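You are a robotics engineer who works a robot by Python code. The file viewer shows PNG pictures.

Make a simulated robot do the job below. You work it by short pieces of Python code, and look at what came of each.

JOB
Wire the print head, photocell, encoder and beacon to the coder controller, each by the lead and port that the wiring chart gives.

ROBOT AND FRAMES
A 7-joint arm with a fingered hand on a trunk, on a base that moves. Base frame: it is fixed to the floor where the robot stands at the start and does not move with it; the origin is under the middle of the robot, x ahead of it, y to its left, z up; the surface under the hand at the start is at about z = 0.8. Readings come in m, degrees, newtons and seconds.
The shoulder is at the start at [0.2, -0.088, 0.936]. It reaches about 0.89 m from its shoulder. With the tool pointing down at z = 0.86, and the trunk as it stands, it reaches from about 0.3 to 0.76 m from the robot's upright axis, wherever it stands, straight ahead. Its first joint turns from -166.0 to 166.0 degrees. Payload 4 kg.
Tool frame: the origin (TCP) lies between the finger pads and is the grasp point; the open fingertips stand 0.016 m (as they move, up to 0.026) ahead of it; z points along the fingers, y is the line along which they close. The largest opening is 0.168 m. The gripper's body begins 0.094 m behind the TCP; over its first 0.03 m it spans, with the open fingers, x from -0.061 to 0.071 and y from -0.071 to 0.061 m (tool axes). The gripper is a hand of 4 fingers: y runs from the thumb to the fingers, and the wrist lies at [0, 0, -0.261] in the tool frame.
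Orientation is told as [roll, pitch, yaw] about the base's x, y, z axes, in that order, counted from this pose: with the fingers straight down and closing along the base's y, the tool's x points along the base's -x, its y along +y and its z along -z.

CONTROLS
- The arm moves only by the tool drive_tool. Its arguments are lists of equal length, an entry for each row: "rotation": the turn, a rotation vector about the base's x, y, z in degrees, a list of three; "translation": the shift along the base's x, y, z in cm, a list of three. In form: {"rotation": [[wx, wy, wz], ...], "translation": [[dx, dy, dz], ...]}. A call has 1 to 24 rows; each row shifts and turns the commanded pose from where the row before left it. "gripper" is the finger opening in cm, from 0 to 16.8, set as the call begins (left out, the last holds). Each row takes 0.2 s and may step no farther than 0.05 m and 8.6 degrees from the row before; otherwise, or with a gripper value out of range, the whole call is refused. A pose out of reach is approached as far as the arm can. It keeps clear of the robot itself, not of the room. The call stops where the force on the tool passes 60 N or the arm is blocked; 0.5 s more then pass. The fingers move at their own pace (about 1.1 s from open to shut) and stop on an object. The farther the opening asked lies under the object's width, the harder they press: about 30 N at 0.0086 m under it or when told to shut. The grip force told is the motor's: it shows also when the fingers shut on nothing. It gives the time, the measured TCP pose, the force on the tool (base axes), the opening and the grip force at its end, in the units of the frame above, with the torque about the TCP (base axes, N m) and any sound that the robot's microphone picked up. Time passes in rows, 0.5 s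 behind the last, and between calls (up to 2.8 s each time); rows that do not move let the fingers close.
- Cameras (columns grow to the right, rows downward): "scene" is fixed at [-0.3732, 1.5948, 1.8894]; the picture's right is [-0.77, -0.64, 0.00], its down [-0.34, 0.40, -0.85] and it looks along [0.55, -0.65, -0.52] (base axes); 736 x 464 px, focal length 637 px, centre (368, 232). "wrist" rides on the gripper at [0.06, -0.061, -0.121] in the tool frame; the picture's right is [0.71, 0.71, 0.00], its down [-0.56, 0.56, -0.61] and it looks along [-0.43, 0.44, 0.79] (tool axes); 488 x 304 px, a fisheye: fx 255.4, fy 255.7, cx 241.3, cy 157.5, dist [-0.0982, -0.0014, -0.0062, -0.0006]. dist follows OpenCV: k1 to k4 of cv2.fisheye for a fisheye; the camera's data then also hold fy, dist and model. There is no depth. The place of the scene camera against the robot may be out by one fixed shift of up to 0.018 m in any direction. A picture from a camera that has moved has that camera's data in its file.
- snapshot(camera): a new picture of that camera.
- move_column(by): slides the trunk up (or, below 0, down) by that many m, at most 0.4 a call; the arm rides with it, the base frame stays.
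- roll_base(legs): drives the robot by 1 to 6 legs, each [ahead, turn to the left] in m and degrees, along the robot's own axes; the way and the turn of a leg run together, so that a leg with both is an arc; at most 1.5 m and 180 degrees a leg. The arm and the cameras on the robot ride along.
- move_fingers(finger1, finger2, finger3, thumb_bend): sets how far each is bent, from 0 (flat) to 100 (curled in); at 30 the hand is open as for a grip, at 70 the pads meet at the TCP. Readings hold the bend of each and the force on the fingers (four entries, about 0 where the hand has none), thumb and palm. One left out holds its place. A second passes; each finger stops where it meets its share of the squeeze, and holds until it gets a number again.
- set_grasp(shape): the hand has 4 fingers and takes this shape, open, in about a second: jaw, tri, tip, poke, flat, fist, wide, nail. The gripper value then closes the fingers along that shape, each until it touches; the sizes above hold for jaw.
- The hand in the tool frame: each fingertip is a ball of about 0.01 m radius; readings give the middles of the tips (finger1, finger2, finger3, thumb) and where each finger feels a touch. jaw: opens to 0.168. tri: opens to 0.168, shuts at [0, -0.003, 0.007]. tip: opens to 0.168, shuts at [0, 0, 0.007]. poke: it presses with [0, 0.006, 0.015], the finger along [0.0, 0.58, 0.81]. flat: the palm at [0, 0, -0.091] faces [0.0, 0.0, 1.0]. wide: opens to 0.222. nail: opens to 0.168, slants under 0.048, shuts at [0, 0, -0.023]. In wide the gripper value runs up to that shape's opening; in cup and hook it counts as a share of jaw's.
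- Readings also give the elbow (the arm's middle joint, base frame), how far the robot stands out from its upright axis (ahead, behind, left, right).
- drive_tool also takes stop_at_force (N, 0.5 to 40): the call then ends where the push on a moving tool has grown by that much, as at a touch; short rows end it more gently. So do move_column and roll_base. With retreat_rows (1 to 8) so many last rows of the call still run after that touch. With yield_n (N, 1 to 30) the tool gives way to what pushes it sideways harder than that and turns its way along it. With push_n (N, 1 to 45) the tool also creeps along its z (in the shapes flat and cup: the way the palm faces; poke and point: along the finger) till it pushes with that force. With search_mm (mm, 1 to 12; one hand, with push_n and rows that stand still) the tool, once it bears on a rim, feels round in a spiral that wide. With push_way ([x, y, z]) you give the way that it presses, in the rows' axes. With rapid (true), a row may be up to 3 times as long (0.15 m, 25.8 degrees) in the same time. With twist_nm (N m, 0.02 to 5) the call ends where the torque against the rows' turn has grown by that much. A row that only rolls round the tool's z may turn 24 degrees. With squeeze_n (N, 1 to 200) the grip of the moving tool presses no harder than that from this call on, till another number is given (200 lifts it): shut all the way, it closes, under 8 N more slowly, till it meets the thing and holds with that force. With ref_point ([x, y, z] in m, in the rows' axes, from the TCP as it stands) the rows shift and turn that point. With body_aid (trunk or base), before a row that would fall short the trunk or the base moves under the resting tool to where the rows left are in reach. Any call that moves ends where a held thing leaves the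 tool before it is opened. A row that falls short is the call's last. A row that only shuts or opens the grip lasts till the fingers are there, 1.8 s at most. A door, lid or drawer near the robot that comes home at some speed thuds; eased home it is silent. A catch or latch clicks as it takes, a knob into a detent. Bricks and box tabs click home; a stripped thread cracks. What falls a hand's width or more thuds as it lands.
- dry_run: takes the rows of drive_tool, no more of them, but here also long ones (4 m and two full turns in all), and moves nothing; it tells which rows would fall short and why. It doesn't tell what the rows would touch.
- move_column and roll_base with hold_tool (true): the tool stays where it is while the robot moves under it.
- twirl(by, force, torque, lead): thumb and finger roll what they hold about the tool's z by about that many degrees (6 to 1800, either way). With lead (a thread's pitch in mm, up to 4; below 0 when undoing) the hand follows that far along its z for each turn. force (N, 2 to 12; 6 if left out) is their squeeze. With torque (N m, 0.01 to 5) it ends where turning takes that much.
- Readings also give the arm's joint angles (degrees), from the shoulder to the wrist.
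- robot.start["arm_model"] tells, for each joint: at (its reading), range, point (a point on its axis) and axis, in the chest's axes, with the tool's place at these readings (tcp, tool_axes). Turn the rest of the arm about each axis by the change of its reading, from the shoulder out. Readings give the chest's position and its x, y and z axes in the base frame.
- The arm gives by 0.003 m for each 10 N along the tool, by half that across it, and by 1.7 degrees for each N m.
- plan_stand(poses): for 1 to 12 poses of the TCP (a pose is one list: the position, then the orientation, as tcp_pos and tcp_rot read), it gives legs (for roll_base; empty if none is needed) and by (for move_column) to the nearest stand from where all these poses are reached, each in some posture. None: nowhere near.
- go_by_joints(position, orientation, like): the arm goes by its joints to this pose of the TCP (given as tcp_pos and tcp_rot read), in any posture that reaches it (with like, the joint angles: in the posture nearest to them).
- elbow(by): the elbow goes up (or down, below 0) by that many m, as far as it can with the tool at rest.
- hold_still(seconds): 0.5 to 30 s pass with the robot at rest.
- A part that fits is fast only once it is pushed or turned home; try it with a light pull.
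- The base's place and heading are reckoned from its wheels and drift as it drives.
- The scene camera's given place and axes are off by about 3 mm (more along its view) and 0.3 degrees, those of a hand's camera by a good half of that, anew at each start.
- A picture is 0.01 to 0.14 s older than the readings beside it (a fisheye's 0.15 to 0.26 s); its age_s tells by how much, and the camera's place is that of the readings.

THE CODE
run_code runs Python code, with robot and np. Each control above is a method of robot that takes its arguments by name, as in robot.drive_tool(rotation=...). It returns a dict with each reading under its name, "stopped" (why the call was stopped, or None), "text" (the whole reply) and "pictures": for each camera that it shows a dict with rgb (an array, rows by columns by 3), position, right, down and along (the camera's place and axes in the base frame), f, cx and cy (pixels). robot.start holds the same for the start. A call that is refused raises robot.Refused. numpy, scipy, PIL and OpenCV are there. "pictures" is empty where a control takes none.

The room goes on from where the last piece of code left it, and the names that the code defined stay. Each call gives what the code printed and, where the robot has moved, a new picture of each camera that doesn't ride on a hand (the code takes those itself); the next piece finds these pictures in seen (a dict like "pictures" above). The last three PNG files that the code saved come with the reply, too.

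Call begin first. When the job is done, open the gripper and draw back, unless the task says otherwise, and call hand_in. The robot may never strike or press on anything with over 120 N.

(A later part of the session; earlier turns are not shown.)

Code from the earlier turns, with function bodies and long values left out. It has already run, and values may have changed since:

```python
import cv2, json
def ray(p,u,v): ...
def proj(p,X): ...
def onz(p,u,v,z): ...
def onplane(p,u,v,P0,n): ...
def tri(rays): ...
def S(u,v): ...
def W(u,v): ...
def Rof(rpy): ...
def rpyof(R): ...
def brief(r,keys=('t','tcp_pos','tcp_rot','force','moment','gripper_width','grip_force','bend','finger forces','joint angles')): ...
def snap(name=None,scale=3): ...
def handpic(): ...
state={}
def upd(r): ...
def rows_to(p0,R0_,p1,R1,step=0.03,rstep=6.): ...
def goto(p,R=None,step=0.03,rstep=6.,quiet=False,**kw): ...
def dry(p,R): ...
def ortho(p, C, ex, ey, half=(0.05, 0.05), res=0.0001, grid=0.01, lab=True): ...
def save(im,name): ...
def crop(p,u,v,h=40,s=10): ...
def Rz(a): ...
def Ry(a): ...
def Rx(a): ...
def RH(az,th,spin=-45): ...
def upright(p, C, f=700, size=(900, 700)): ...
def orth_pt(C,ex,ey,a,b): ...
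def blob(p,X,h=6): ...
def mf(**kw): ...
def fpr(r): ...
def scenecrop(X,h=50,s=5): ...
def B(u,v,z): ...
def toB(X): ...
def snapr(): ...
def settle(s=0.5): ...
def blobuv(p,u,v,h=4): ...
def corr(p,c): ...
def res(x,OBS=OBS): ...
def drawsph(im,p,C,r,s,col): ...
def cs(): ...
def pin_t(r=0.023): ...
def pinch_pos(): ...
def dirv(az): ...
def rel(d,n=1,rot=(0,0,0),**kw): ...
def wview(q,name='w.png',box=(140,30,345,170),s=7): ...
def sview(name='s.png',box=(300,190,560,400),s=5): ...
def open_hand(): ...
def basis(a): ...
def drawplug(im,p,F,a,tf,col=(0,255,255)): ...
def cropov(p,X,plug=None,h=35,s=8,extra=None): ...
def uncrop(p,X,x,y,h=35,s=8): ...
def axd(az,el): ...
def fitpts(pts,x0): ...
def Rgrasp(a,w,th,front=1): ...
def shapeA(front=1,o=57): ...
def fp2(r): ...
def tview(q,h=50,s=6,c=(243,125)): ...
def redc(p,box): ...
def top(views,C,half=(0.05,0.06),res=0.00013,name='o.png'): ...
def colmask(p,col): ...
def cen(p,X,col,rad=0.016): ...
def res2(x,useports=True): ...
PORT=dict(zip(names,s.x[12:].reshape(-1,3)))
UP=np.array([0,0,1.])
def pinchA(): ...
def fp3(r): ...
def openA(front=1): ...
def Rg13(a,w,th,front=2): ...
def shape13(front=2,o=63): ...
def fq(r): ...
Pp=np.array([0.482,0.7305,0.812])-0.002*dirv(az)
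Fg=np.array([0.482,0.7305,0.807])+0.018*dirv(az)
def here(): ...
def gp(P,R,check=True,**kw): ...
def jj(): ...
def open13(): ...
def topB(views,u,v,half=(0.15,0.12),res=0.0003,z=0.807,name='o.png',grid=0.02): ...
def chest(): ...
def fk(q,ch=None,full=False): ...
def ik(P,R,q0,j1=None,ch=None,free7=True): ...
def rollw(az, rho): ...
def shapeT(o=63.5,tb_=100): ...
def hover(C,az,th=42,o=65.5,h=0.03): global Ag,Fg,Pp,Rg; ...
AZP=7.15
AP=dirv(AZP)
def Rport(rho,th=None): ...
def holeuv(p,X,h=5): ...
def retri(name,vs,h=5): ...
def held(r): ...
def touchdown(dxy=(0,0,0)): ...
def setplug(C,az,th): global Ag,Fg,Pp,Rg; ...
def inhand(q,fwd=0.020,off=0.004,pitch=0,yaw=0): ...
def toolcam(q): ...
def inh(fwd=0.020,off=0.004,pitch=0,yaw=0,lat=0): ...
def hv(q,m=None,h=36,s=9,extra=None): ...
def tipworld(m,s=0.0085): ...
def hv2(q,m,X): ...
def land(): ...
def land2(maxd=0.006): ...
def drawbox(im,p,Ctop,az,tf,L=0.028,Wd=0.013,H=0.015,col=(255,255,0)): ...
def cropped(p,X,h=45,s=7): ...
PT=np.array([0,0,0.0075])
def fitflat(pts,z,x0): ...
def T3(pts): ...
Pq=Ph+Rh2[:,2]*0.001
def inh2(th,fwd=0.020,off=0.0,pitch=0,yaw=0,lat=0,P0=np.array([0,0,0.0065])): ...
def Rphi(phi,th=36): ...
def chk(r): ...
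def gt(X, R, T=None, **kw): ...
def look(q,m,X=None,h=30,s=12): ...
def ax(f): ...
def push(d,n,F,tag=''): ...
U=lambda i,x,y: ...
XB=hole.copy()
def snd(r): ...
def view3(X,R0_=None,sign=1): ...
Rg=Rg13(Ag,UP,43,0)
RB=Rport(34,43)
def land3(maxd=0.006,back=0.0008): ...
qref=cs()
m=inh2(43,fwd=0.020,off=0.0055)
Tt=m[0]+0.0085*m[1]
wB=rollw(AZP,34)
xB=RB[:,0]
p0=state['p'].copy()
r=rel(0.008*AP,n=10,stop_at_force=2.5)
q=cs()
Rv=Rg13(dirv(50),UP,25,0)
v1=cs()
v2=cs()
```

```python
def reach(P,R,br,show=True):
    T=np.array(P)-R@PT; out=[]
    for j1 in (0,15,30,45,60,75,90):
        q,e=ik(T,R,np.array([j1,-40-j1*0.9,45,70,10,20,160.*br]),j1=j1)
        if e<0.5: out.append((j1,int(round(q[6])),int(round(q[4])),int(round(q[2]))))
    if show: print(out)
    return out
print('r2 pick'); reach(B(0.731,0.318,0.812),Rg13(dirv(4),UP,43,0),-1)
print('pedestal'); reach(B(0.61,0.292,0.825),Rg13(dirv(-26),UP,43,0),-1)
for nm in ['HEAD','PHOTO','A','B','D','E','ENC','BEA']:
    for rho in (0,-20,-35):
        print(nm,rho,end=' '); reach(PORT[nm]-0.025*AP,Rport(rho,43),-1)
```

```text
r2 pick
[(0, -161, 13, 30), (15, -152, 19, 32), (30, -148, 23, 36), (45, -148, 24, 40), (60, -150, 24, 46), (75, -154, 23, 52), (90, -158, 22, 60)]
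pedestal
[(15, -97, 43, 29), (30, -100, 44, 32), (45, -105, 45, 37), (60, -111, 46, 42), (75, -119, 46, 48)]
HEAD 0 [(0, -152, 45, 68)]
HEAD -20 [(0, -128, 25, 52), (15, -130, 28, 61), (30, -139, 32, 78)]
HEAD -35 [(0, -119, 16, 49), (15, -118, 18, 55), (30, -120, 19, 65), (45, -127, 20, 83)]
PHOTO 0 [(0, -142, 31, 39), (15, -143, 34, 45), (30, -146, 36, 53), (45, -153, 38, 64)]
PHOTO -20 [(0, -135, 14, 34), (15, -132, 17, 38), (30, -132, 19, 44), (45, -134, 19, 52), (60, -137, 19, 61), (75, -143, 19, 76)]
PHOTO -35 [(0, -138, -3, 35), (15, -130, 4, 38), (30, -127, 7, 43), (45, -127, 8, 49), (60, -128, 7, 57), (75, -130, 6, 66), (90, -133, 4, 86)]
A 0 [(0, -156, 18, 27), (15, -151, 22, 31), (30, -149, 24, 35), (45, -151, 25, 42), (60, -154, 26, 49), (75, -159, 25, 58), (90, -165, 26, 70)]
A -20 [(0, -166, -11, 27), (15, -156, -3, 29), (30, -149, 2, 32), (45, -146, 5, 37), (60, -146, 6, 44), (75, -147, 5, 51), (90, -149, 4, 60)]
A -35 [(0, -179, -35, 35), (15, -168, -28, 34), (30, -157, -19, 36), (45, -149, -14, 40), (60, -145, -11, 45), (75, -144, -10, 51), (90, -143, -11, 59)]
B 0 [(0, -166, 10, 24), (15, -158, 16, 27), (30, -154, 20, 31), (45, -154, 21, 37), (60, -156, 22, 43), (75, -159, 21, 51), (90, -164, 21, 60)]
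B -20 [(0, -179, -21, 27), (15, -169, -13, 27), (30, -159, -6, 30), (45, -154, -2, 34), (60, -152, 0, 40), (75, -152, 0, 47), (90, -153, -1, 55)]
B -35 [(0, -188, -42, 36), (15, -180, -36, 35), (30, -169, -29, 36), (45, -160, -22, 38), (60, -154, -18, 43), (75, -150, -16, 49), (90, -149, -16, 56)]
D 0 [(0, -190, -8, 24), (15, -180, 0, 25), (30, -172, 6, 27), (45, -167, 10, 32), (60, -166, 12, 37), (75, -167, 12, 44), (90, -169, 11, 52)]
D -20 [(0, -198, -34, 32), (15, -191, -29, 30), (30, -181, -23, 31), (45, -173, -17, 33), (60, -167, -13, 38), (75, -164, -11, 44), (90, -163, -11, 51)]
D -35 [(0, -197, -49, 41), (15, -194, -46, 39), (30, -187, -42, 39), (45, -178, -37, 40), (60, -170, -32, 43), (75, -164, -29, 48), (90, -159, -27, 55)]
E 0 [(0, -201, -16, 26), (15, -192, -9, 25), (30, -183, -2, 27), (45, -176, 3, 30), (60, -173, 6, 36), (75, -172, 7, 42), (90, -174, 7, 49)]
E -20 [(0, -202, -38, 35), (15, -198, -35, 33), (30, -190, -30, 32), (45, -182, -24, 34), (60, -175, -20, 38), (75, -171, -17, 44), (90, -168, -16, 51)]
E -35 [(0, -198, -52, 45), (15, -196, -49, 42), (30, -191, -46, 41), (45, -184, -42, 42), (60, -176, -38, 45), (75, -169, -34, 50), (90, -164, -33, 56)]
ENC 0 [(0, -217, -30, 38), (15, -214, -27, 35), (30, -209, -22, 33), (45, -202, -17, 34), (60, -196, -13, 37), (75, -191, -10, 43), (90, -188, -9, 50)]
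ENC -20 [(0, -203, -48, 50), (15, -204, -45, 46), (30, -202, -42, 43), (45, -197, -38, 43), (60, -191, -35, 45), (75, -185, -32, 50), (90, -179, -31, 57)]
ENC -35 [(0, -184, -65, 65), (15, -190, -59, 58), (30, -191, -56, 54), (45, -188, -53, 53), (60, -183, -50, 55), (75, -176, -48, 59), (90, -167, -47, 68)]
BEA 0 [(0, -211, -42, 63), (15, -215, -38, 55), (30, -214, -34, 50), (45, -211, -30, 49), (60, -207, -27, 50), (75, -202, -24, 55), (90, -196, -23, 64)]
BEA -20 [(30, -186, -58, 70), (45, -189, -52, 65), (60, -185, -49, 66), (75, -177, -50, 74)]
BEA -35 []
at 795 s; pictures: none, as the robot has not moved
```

```python
def turnto(P,az0,az1,th=0):
    n=max(1,int(np.ceil(abs(az1-az0)/70)))
    for az in np.linspace(az0,az1,n+1):
        gp(P,Rg13(dirv(az),UP,th,0),rstep=8)
    jj()
turnto(B(0.58,0.30,0.93),55,334)
TH=43
PED0=B(0.611,0.292,0.8165); PAZ=-26
Rp=Rg13(dirv(PAZ),UP,43,0)
gp(PED0-0.02*dirv(PAZ)+[0,0,0.05],Rp); settle(); pa=cs(); jj()
gp(PED0-0.015*dirv(PAZ)+[0,0,0.035],Rg13(dirv(PAZ),rollw(PAZ,35),35,0)); settle(); pb=cs(); jj()
def topA(q,C,az,half=0.03,res=0.0001): return ortho(q,C,-np.cross(UP,dirv(az)),-dirv(az),half=(half,half),res=res)
save(np.hstack([topA(x,PED0,PAZ,0.035) for x in (pa,pb)]),'c.png')
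```

```text
J [73.2, -96.9, 31.3, 78.9, -0.1, 69.6, -123.5] elbow [0.2976, 0.2224, 1.2619] pinchB [0.5804 0.3    0.9306]
J [65.6, -122.1, 37.1, 107.9, 48.5, 24.1, -116.1] elbow [0.2585, 0.3128, 1.2529] pinchB [0.5938 0.3004 0.8658]
J [32.5, -89.8, 51.3, 91.4, 66.3, 51.2, -150.9] elbow [0.3374, 0.4189, 1.2017] pinchB [0.5975 0.3012 0.8515]
at 812 s; pictures: scene, c.png
```

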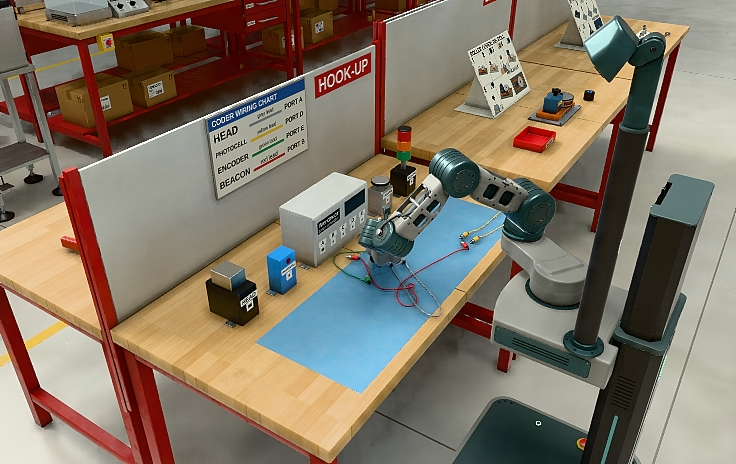

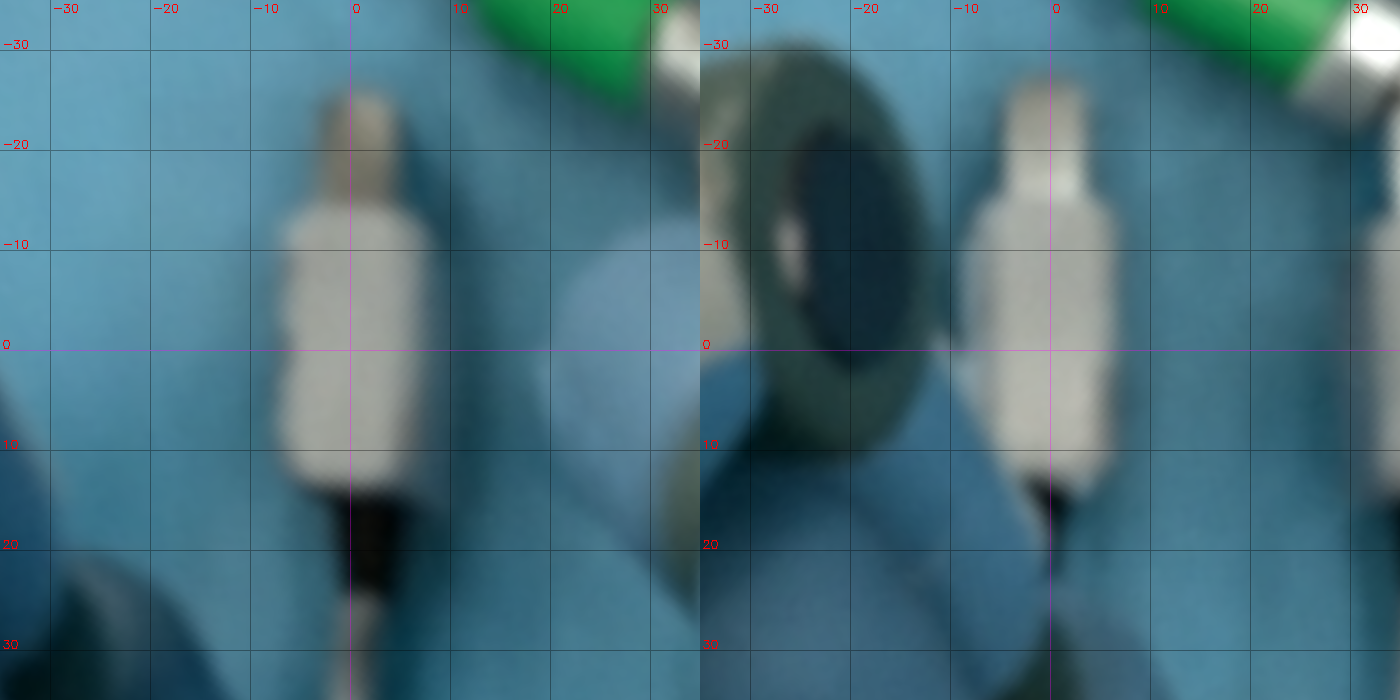

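```python
PED=PED0.copy(); PAZ=-27.
mf(finger1=65,finger3=65)
gp(B(0.62,0.30,0.875),Rp)
def hov(C,az,h=0.02,th=43):
    setplug(C,az,th); gp(Pp+[0,0,h+0.03],Rg); gp(Pp+[0,0,h],Rg,step=0.01); settle(); jj(); fq(state['r']); q=cs()
    save(np.hstack([cropov(q,Fg-0.014*Ag,(Fg,Ag),h=45,s=8),cv2.resize(topA(q,Fg-0.018*Ag,az,0.04),(720,720))]),'c.png'); return q
q=hov(B(0.732,0.318,0.807),4)
```

```text
J [67.3, -100.8, 47.5, 95.8, 23.7, -0.2, -152.1] elbow [0.336, 0.2844, 1.2324] pinchB [0.7293 0.3193 0.8306]
t=818.6 f1=(19.9,7.1) f3=(-19.6,6.5) F=0.1,0.1 oth=0.0,0.1 grip=0.0 ext=[-0.4, 0.3, -0.8] touch=None,None
at 819 s; pictures: scene, c.png
```

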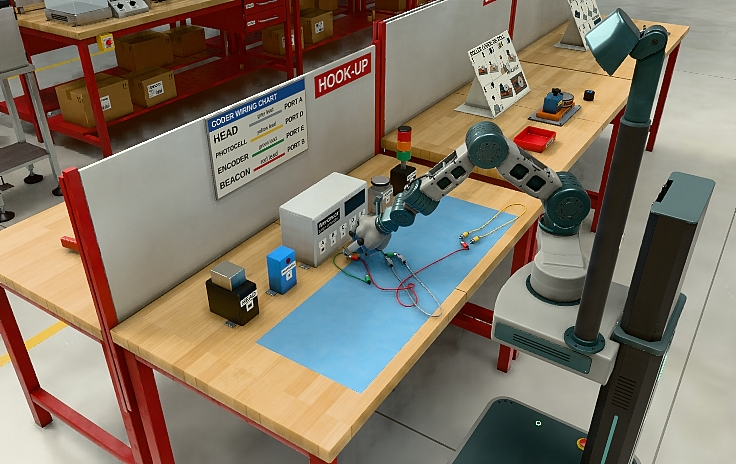

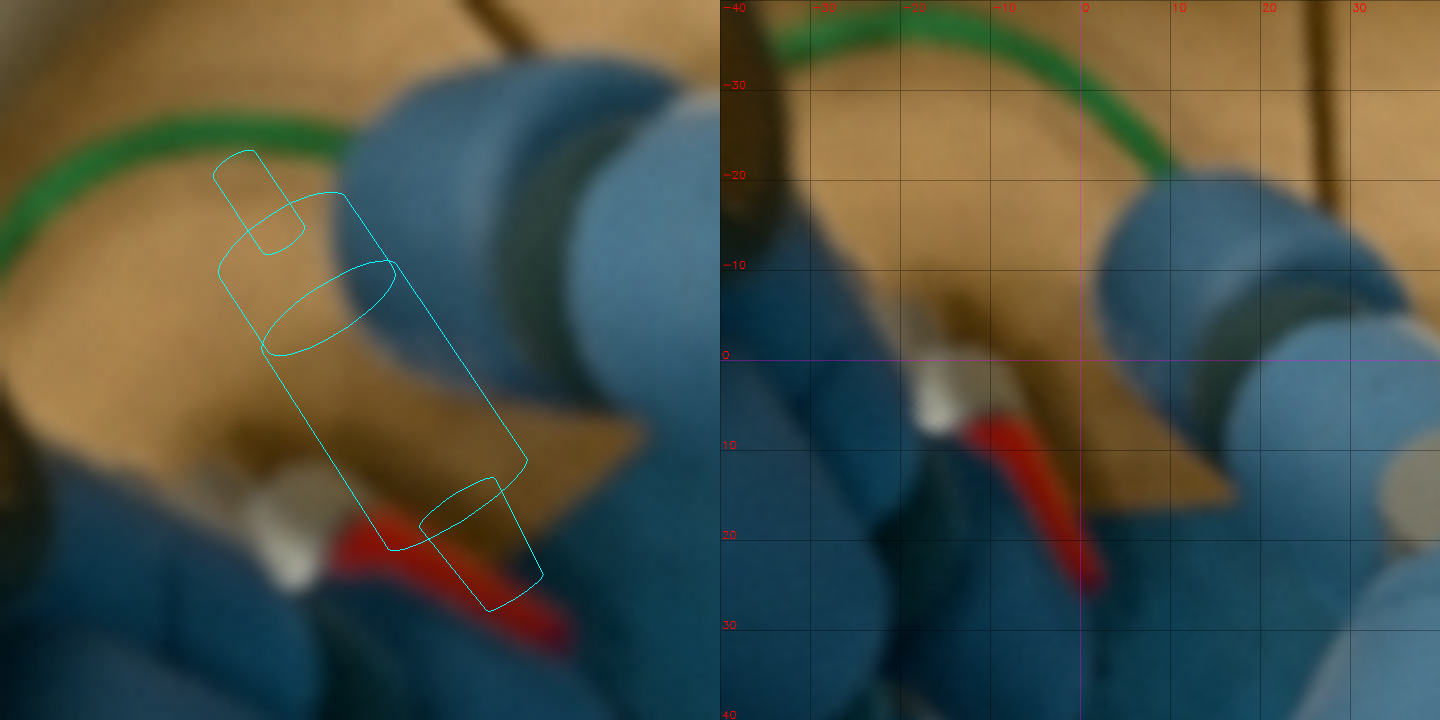

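```python
gp(here()+[0,0,0.05],Rg); 
gp(B(0.67,0.33,0.89),Rg13(dirv(4),UP,30,0)); mf(finger1=56,finger3=56); settle(); v1=cs()
gp(B(0.60,0.37,0.90),Rg13(dirv(4),rollw(4,25),30,0)); settle(); v2=cs(); jj()
topB([v1,v2],0.68,0.34,half=(0.09,0.09),res=0.00025)
ps=sview('s.png',(320,220,460,330),8)
```

```text
J [46.5, -108.7, 35.0, 99.3, 52.6, 40.0, -159.4] elbow [0.2812, 0.3531, 1.2614] pinchB [0.6001 0.3704 0.8981]
at 824 s; pictures: scene, o.png, s.png
```

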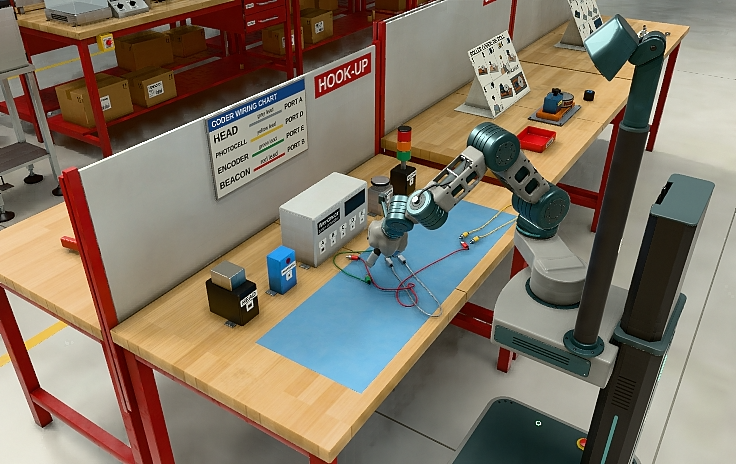

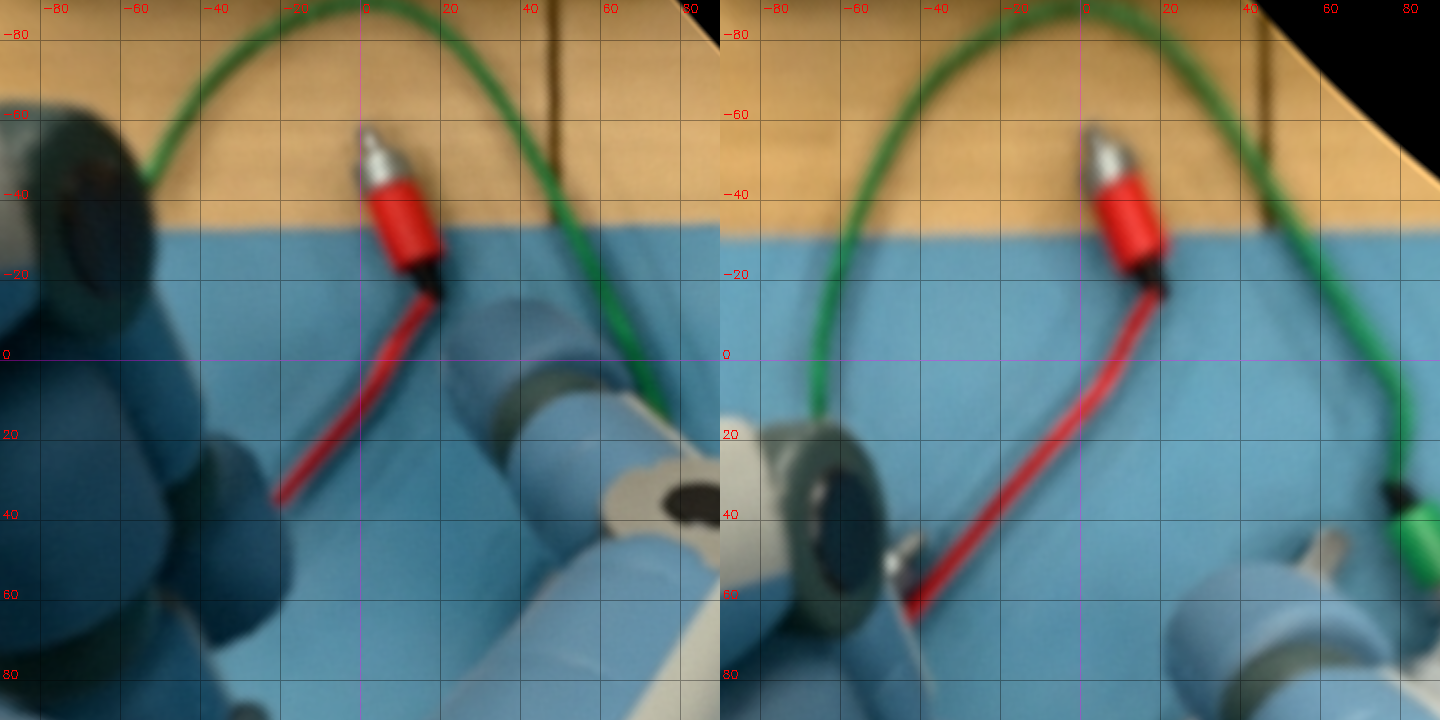

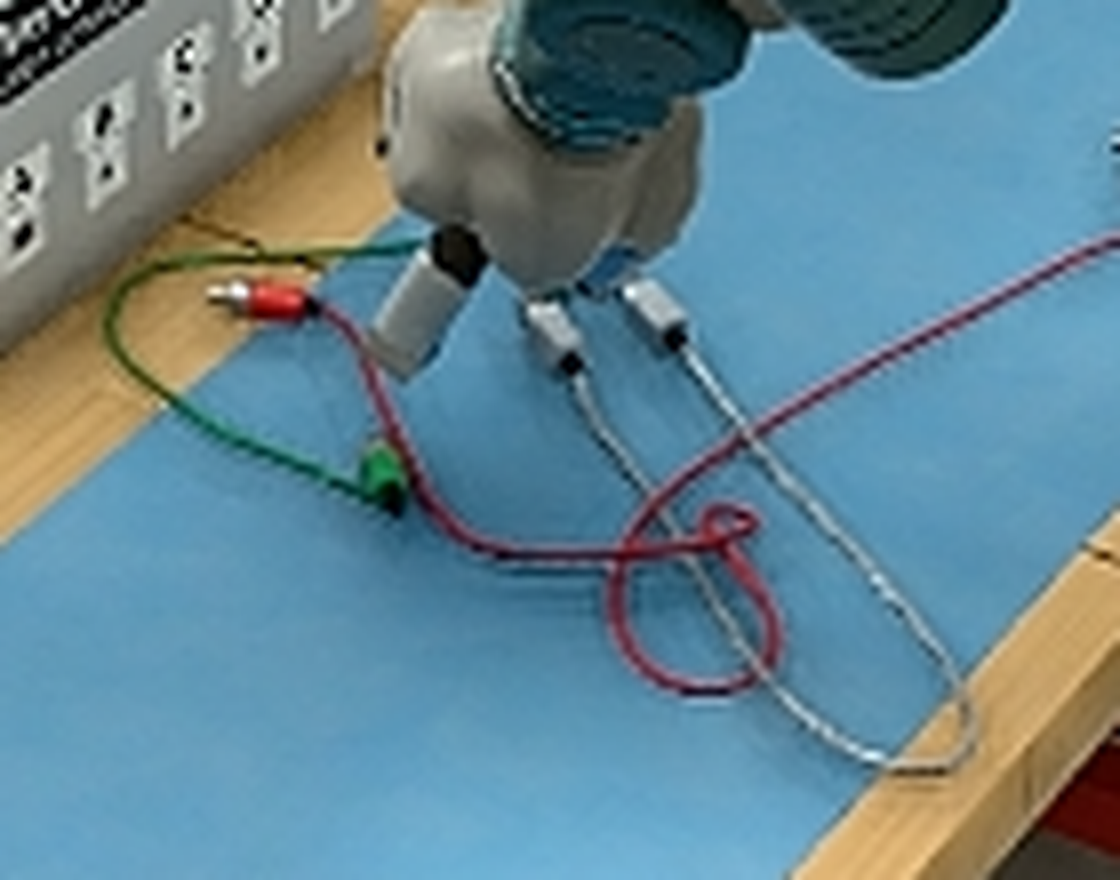

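```python
Rn=Rg13(dirv(4),UP,25,0)
mf(finger1=60,finger3=60)
gp(B(0.70,0.33,0.89),Rn); gp(B(0.728,0.326,0.86),Rn); r=gp(B(0.728,0.326,0.8155),Rn,step=0.008,stop_at_force=3); fq(r)
r=gp(B(0.728,0.311,0.8155),Rn,step=0.002,stop_at_force=3); fq(r)
gp(B(0.728,0.316,0.8155),Rn,step=0.003); gp(B(0.715,0.316,0.86),Rn,step=0.01); settle(); v1=cs()
topB([v1],0.71,0.33,half=(0.06,0.06),res=0.00015,grid=0.01)
```

```text
t=829.5 f1=(30.9,6.9) f3=(-31.3,7.5) F=0.1,0.0 oth=0.0,0.0 grip=0.0 ext=[-0.3, -0.7, 0.1] touch=None,None 
t=831.7 f1=(30.9,6.9) f3=(-31.3,7.5) F=0.0,0.2 oth=0.0,0.0 grip=0.3 ext=[-0.4, 0.5, 0.4] touch=None,None
at 834 s; pictures: scene, o.png
```

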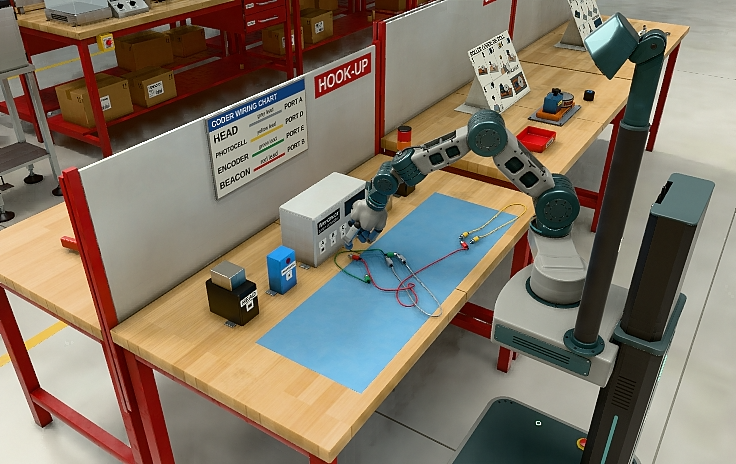

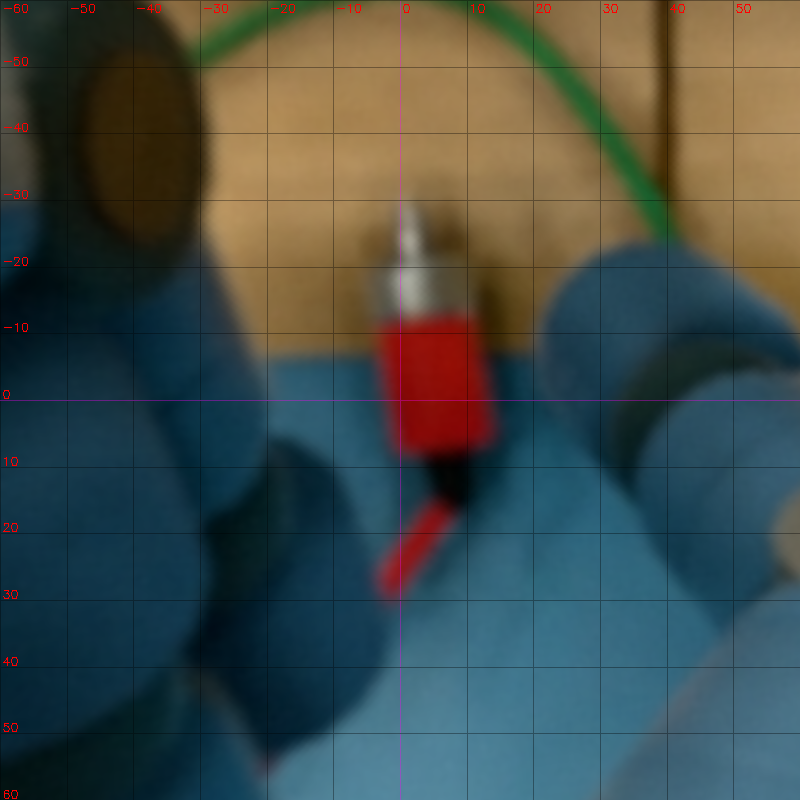

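```python
mf(finger1=64,finger3=64)
q=hov(B(0.7132,0.3246,0.807),14,h=0.012,th=41)
```

```text
J [67.8, -97.3, 41.2, 103.2, 14.2, -3.0, -162.4] elbow [0.3299, 0.2601, 1.2377] pinchB [0.7107 0.3245 0.8225]
t=838.3 f1=(22.2,7.0) f3=(-22.1,6.8) F=0.1,0.0 oth=0.1,0.0 grip=0.0 ext=[0.2, -0.2, 0.6] touch=None,None
at 838 s; pictures: scene, c.png
```

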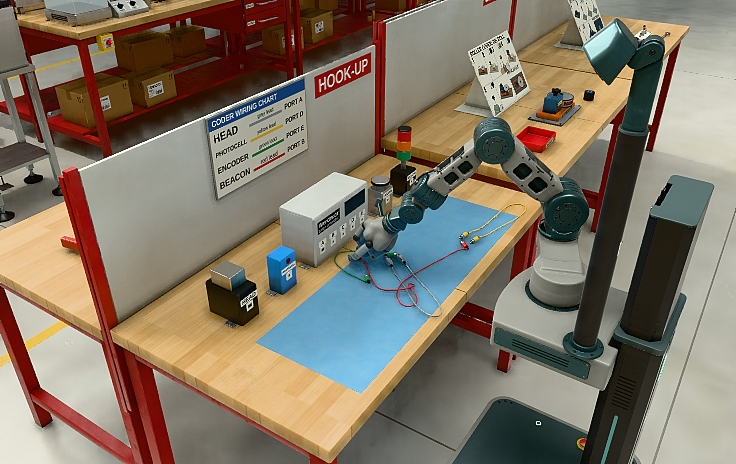

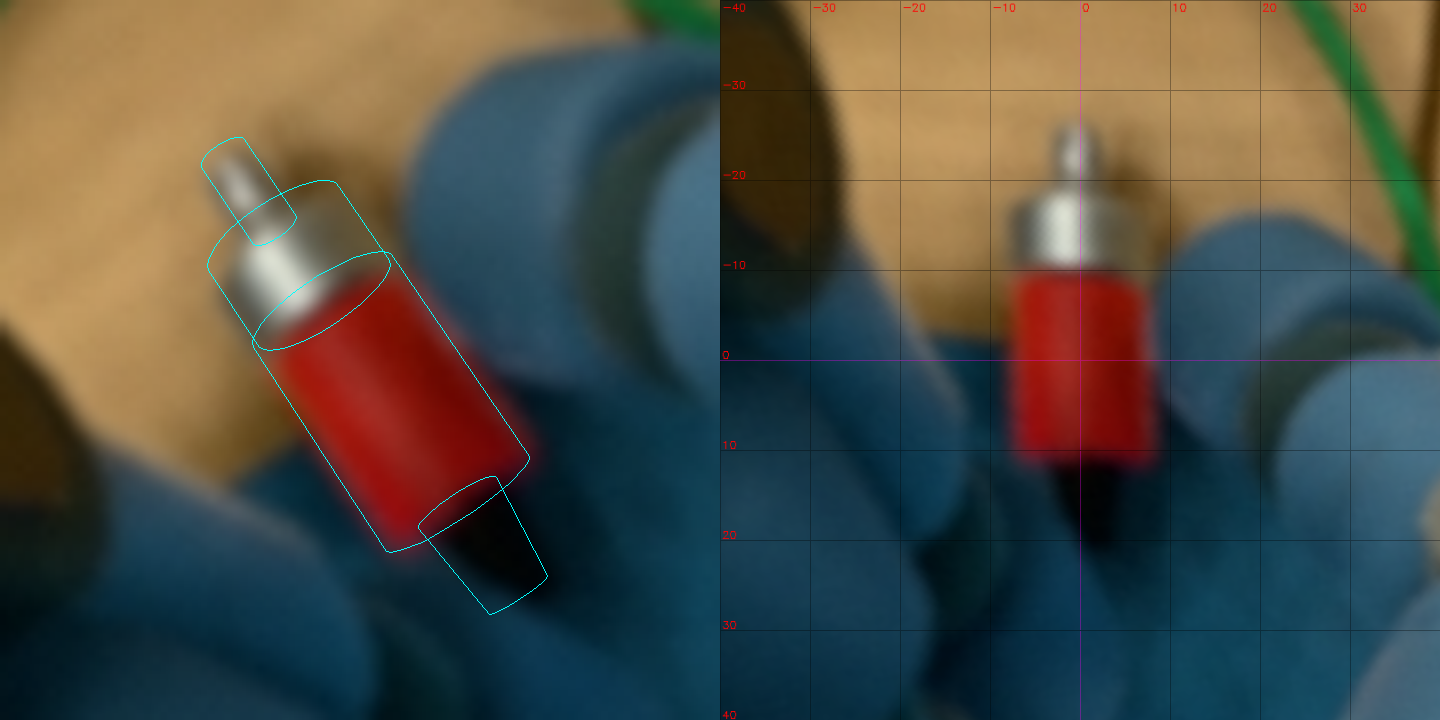

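```python
TH=41
mf(finger1=65.3,finger3=65.3)
gp(Pp+[0,0,0.005],Rg,step=0.003); land3(0.007,0.0009); q=cs()
m=inh2(41,fwd=0.020,off=0.0055)
save(np.hstack([hv(q,m,h=40,s=9),cropov(q,Fg-0.014*Ag,(Fg,Ag),h=40,s=9)]),'c.png')
```

```text
t=843.0 f1=(20.5,7.2) f3=(-19.3,6.8) F=0.1,0.5 oth=0.0,0.1 grip=0.5 ext=[-0.3, -0.3, 0.0] touch=None,[-0.0195, 0.0054, 0.0182] stopped in row 11: the force on the tool changed by as much as was asked; the commanded pose now lies on the row's line, as far along as the tool got
t=844.2 f1=(20.5,7.2) f3=(-20.0,6.5) F=0.1,0.0 oth=0.1,0.0 grip=0.0 ext=[1.5, -0.5, 0.0] touch=None,None 
landed [ 0.4 -1.2  1.9]
at 844 s; pictures: scene, c.png
```

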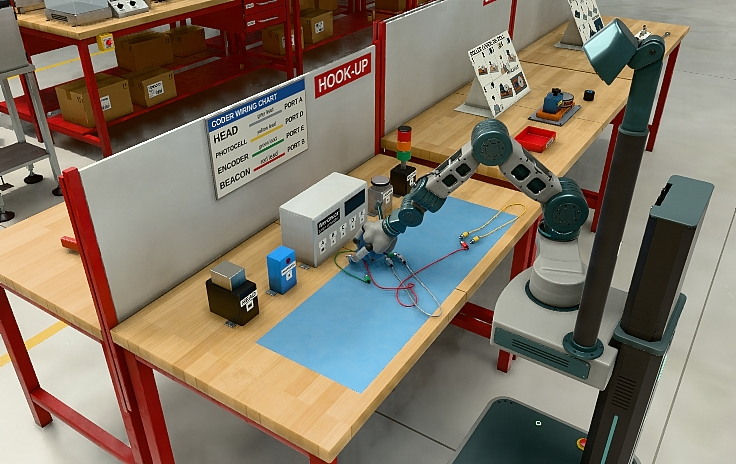

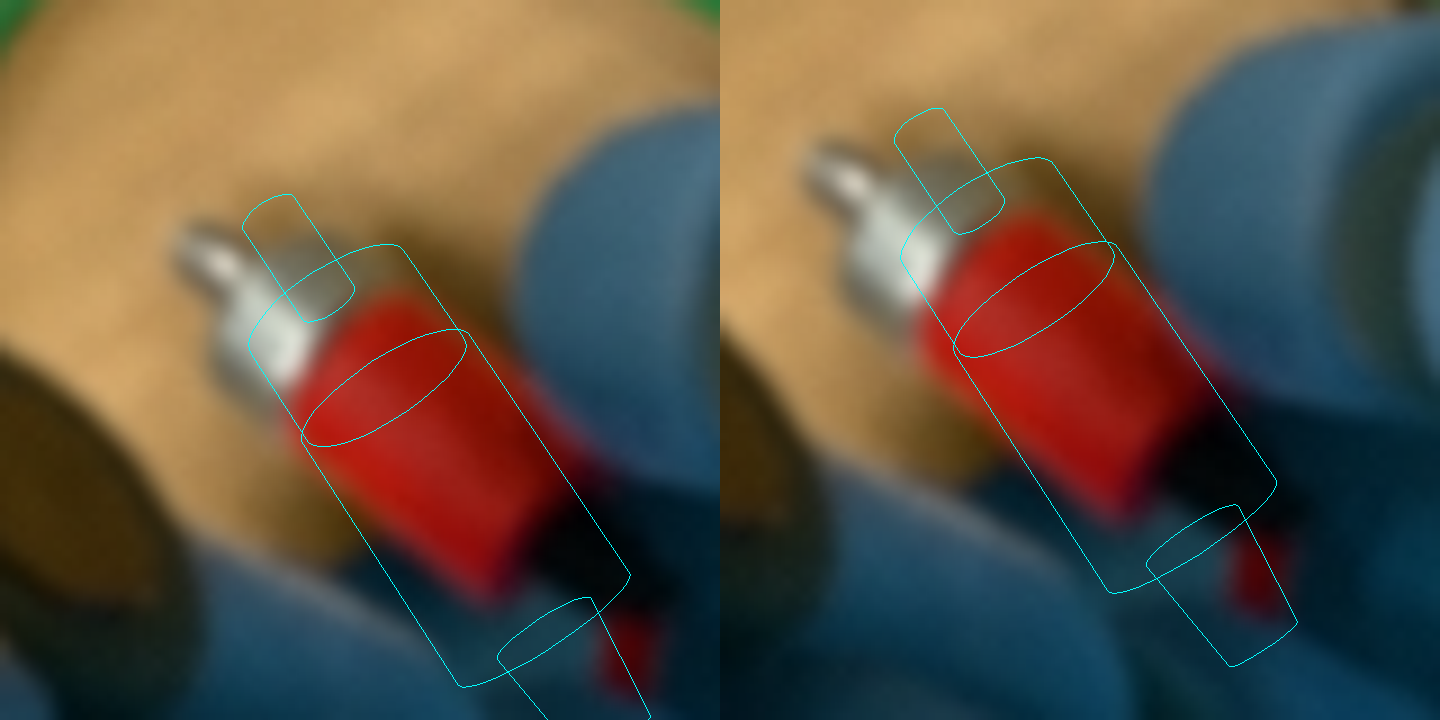

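```python
mf(finger1=62,finger3=62)
rel([0,0,0.02],n=4); gp(here(),Rg13(dirv(14),UP,20,0),rstep=5); settle(); q=cs(); jj()
topB([q],0.71,0.33,half=(0.06,0.06),res=0.00015,grid=0.01)
ps=sview('s.png',(320,220,460,330),8)
```

```text
J [55.6, -79.5, 39.9, 89.9, 6.3, 30.7, -167.6] elbow [0.367, 0.2649, 1.2398] pinchB [0.7094 0.3229 0.832 ]
at 848 s; pictures: scene, o.png, s.png
```

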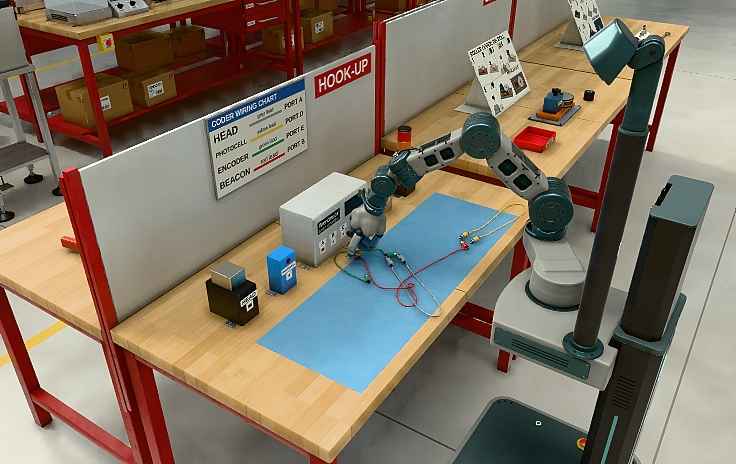

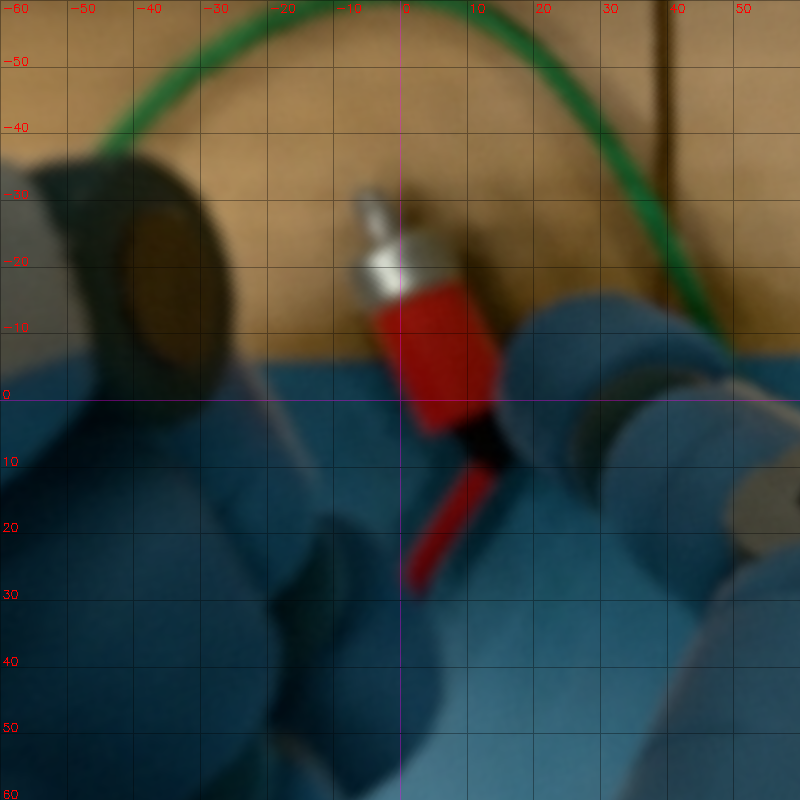

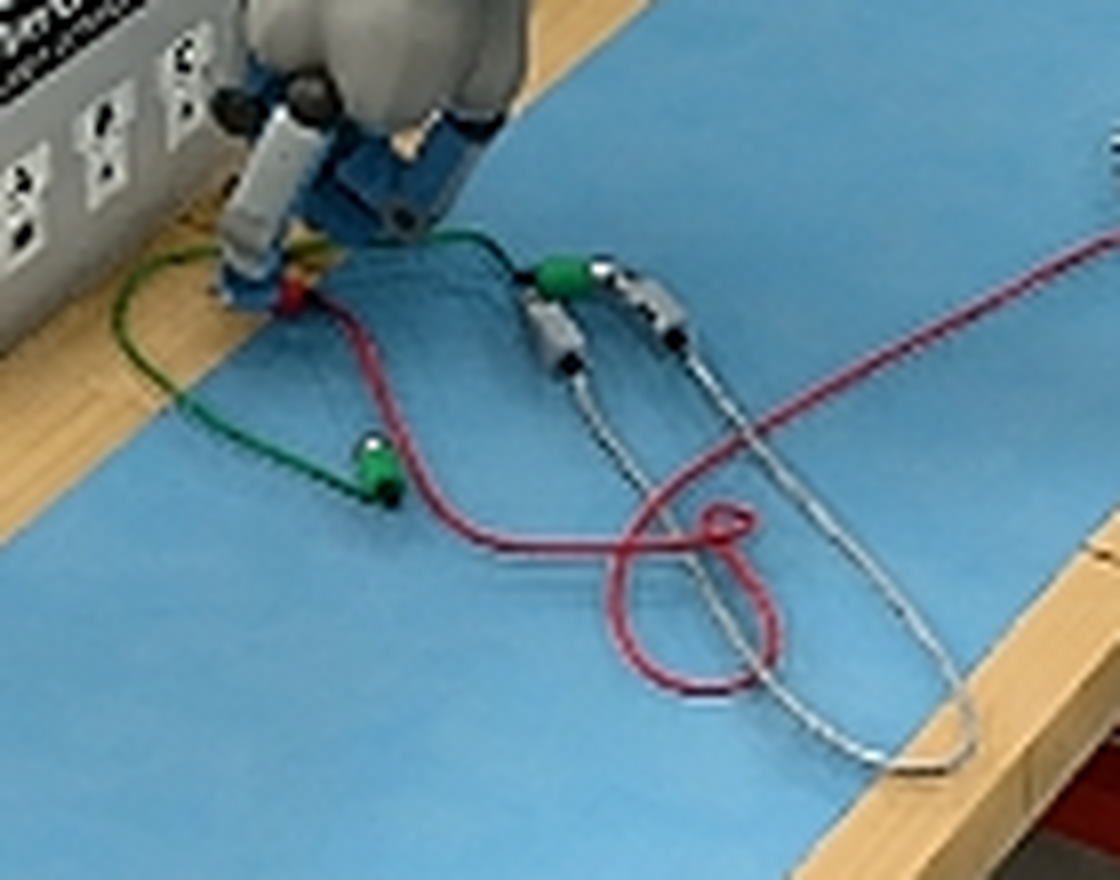

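```python
Rn=Rg13(dirv(4),UP,15,0)
mf(finger1=60,finger3=60)
gp(B(0.729,0.321,0.835),Rn); r=gp(B(0.729,0.321,0.815),Rn,step=0.005,stop_at_force=3); fq(r)
r=gp(B(0.729,0.3015,0.815),Rn,step=0.002,stop_at_force=3); fq(r)
gp(B(0.729,0.308,0.815),Rn,step=0.003); gp(B(0.716,0.316,0.835),Rn,step=0.01); settle(); v1=cs()
topB([v1],0.71,0.33,half=(0.06,0.06),res=0.00015,grid=0.01)
```

```text
t=851.4 f1=(31.2,6.2) f3=(-31.0,7.6) F=0.0,0.0 oth=0.1,0.0 grip=0.1 ext=[-0.4, 0.2, 0.1] touch=None,None 
t=853.9 f1=(30.1,6.2) f3=(-31.0,7.6) F=0.1,0.0 oth=0.0,0.0 grip=0.0 ext=[-0.7, 0.9, 0.6] touch=None,None
at 856 s; pictures: scene, o.png
```

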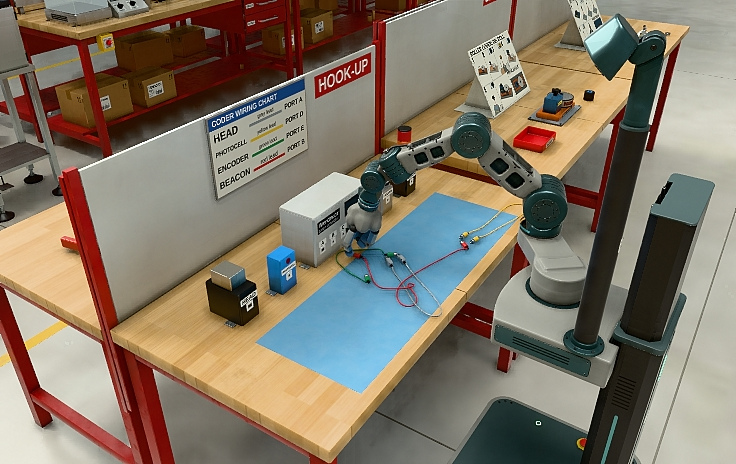

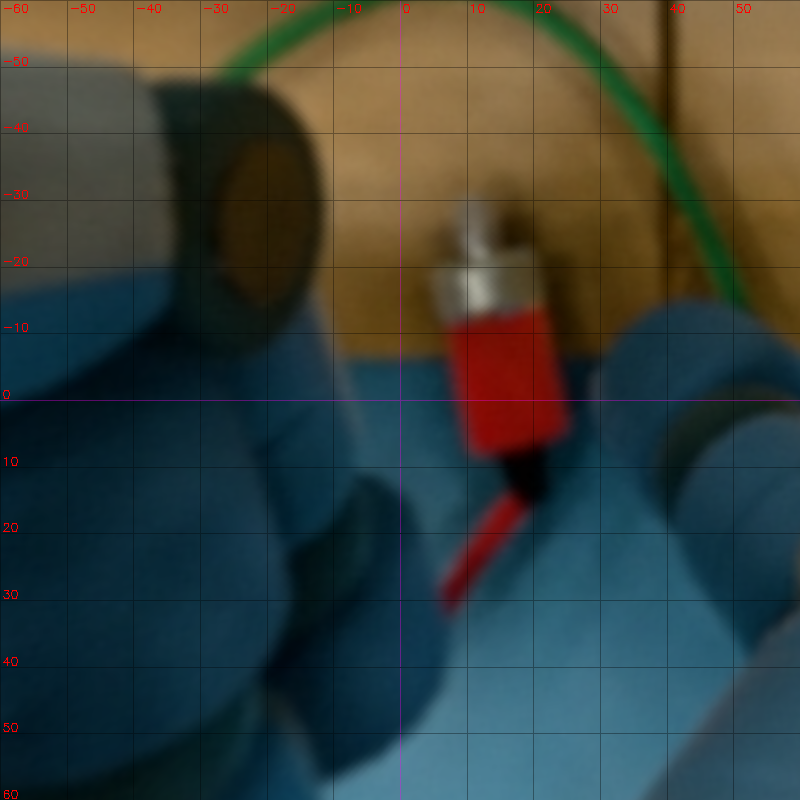

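```python
TH=22
mf(finger1=64.5,finger3=64.5)
setplug(B(0.7135,0.314,0.807),17,22)
gp(Pp+[0,0,0.02],Rg); gp(Pp+[0,0,0.006],Rg,step=0.004); land3(0.007,0.0009); q=cs(); jj()
m=inh2(22,fwd=0.020,off=0.0057)
save(np.hstack([hv(q,m,h=40,s=9),cv2.resize(topA(q,Fg-0.018*Ag,17,0.04),(720,720))]),'c.png')
```

```text
t=861.8 f1=(22.6,7.2) f3=(-22.3,6.3) F=0.9,0.0 oth=0.1,0.0 grip=0.7 ext=[-0.3, 0.1, 1.3] touch=[0.0239, 0.0058, 0.0173],None stopped in row 11: the force on the tool changed by as much as was asked; the commanded pose now lies on the row's line, as far along as the tool got
t=863.0 f1=(22.3,6.8) f3=(-22.3,6.3) F=0.0,0.0 oth=0.0,0.0 grip=0.1 ext=[0.0, -0.1, 0.2] touch=None,None 
landed [-0.2 -0.4  3.1]
J [56.7, -78.7, 42.3, 93.1, 4.5, 22.9, -171.1] elbow [0.373, 0.2611, 1.2371] pinchB [0.7114 0.3132 0.8136]
at 863 s; pictures: scene, c.png
```

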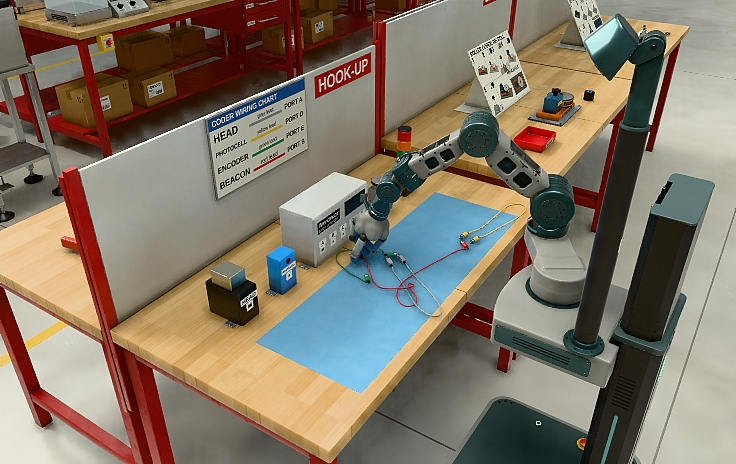

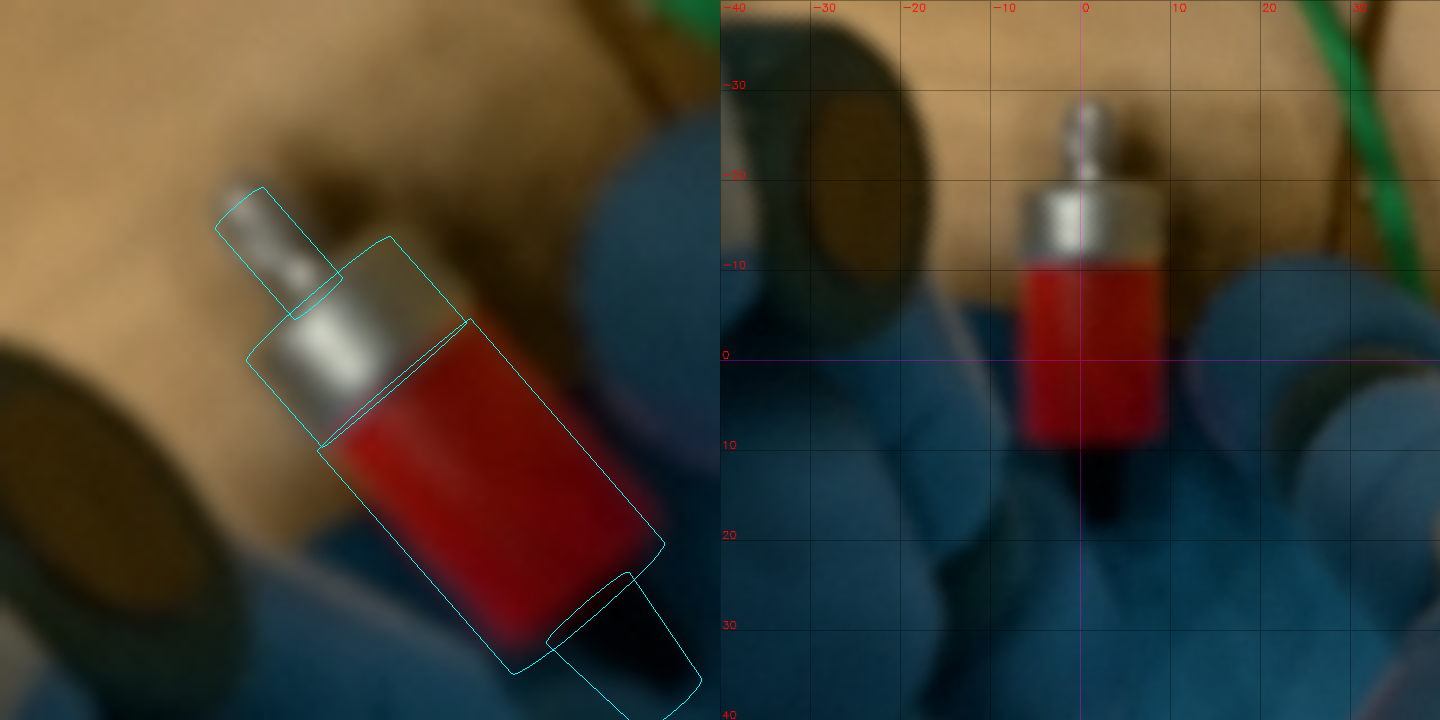

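```python
def toped(th,fwd=0.020,off=0.006):
    global Rq,Pq
    Ap=dirv(PAZ); Rq=Rg13(Ap,UP,th,0)
    Pq=PED+Ap*(0.0175-fwd); Pq[2]=0.8165+0.007+off+0.0008
    chk2(rel([0,0,0.024],n=2))
    chk2(gp(Pq+[0,0,0.005],Rq,step=0.025,rstep=8,check=False))
    r=rel([0,0,-0.007],n=7,stop_at_force=1.6); fq(r); print('ped',np.round([(here()-Pq)@x*1000 for x in (Ap,np.cross(UP,Ap),UP)],1))
def chk2(r):
    fq(r)
    if min(r['finger forces'][0],r['finger forces'][2])<0.4: raise RuntimeError('grip lost')
rel([0,0,-0.0003])
r=mf(finger1=67.0,finger3=67.0); fq(r)
r=mf(finger1=68.2,finger3=68.2); chk2(r); qref=cs()
toped(22,fwd=0.021); q=cs()
save(np.hstack([hv(qref,m,h=40,s=9),hv(q,m,h=40,s=9)]),'c.png')
```

```text
t=864.1 f1=(15.1,6.6) f3=(-16.5,6.8) F=0.0,0.2 oth=0.0,0.0 grip=0.1 ext=[-0.1, -0.7, 0.0] touch=None,None 
t=865.5 f1=(13.6,7.9) f3=(-12.9,7.4) F=1.5,1.2 oth=0.1,0.1 grip=1.1 ext=[-0.4, -0.4, -0.2] touch=[0.0056, 0.0005, 0.0101],[-0.006, 0.001, 0.0093] 
t=866.3 f1=(11.5,6.4) f3=(-14.1,6.6) F=1.4,1.5 oth=0.0,0.1 grip=1.4 ext=[-0.4, 0.6, -1.4] touch=[0.0046, 0.0008, 0.0088],[-0.0075, 0.0007, 0.01] 
t=868.0 f1=(11.5,6.4) f3=(-14.1,6.6) F=1.4,1.4 oth=0.0,0.1 grip=1.0 ext=[0.1, 0.0, -0.2] touch=[0.0052, 0.0008, 0.0093],[-0.0071, 0.0021, 0.01] 
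t=870.1 f1=(17.6,8.4) f3=(-13.3,6.9) F=0.1,0.4 oth=0.0,0.0 grip=0.2 ext=[0.5, -0.1, 1.0] touch=None,[-0.0049, 0.0002, 0.009] stopped in row 7: the force on the tool changed by as much as was asked; the commanded pose now lies on the row's line, as far along as the tool got
ped [-1.  -0.5 -1. ]
at 870 s; pictures: scene, c.png
```

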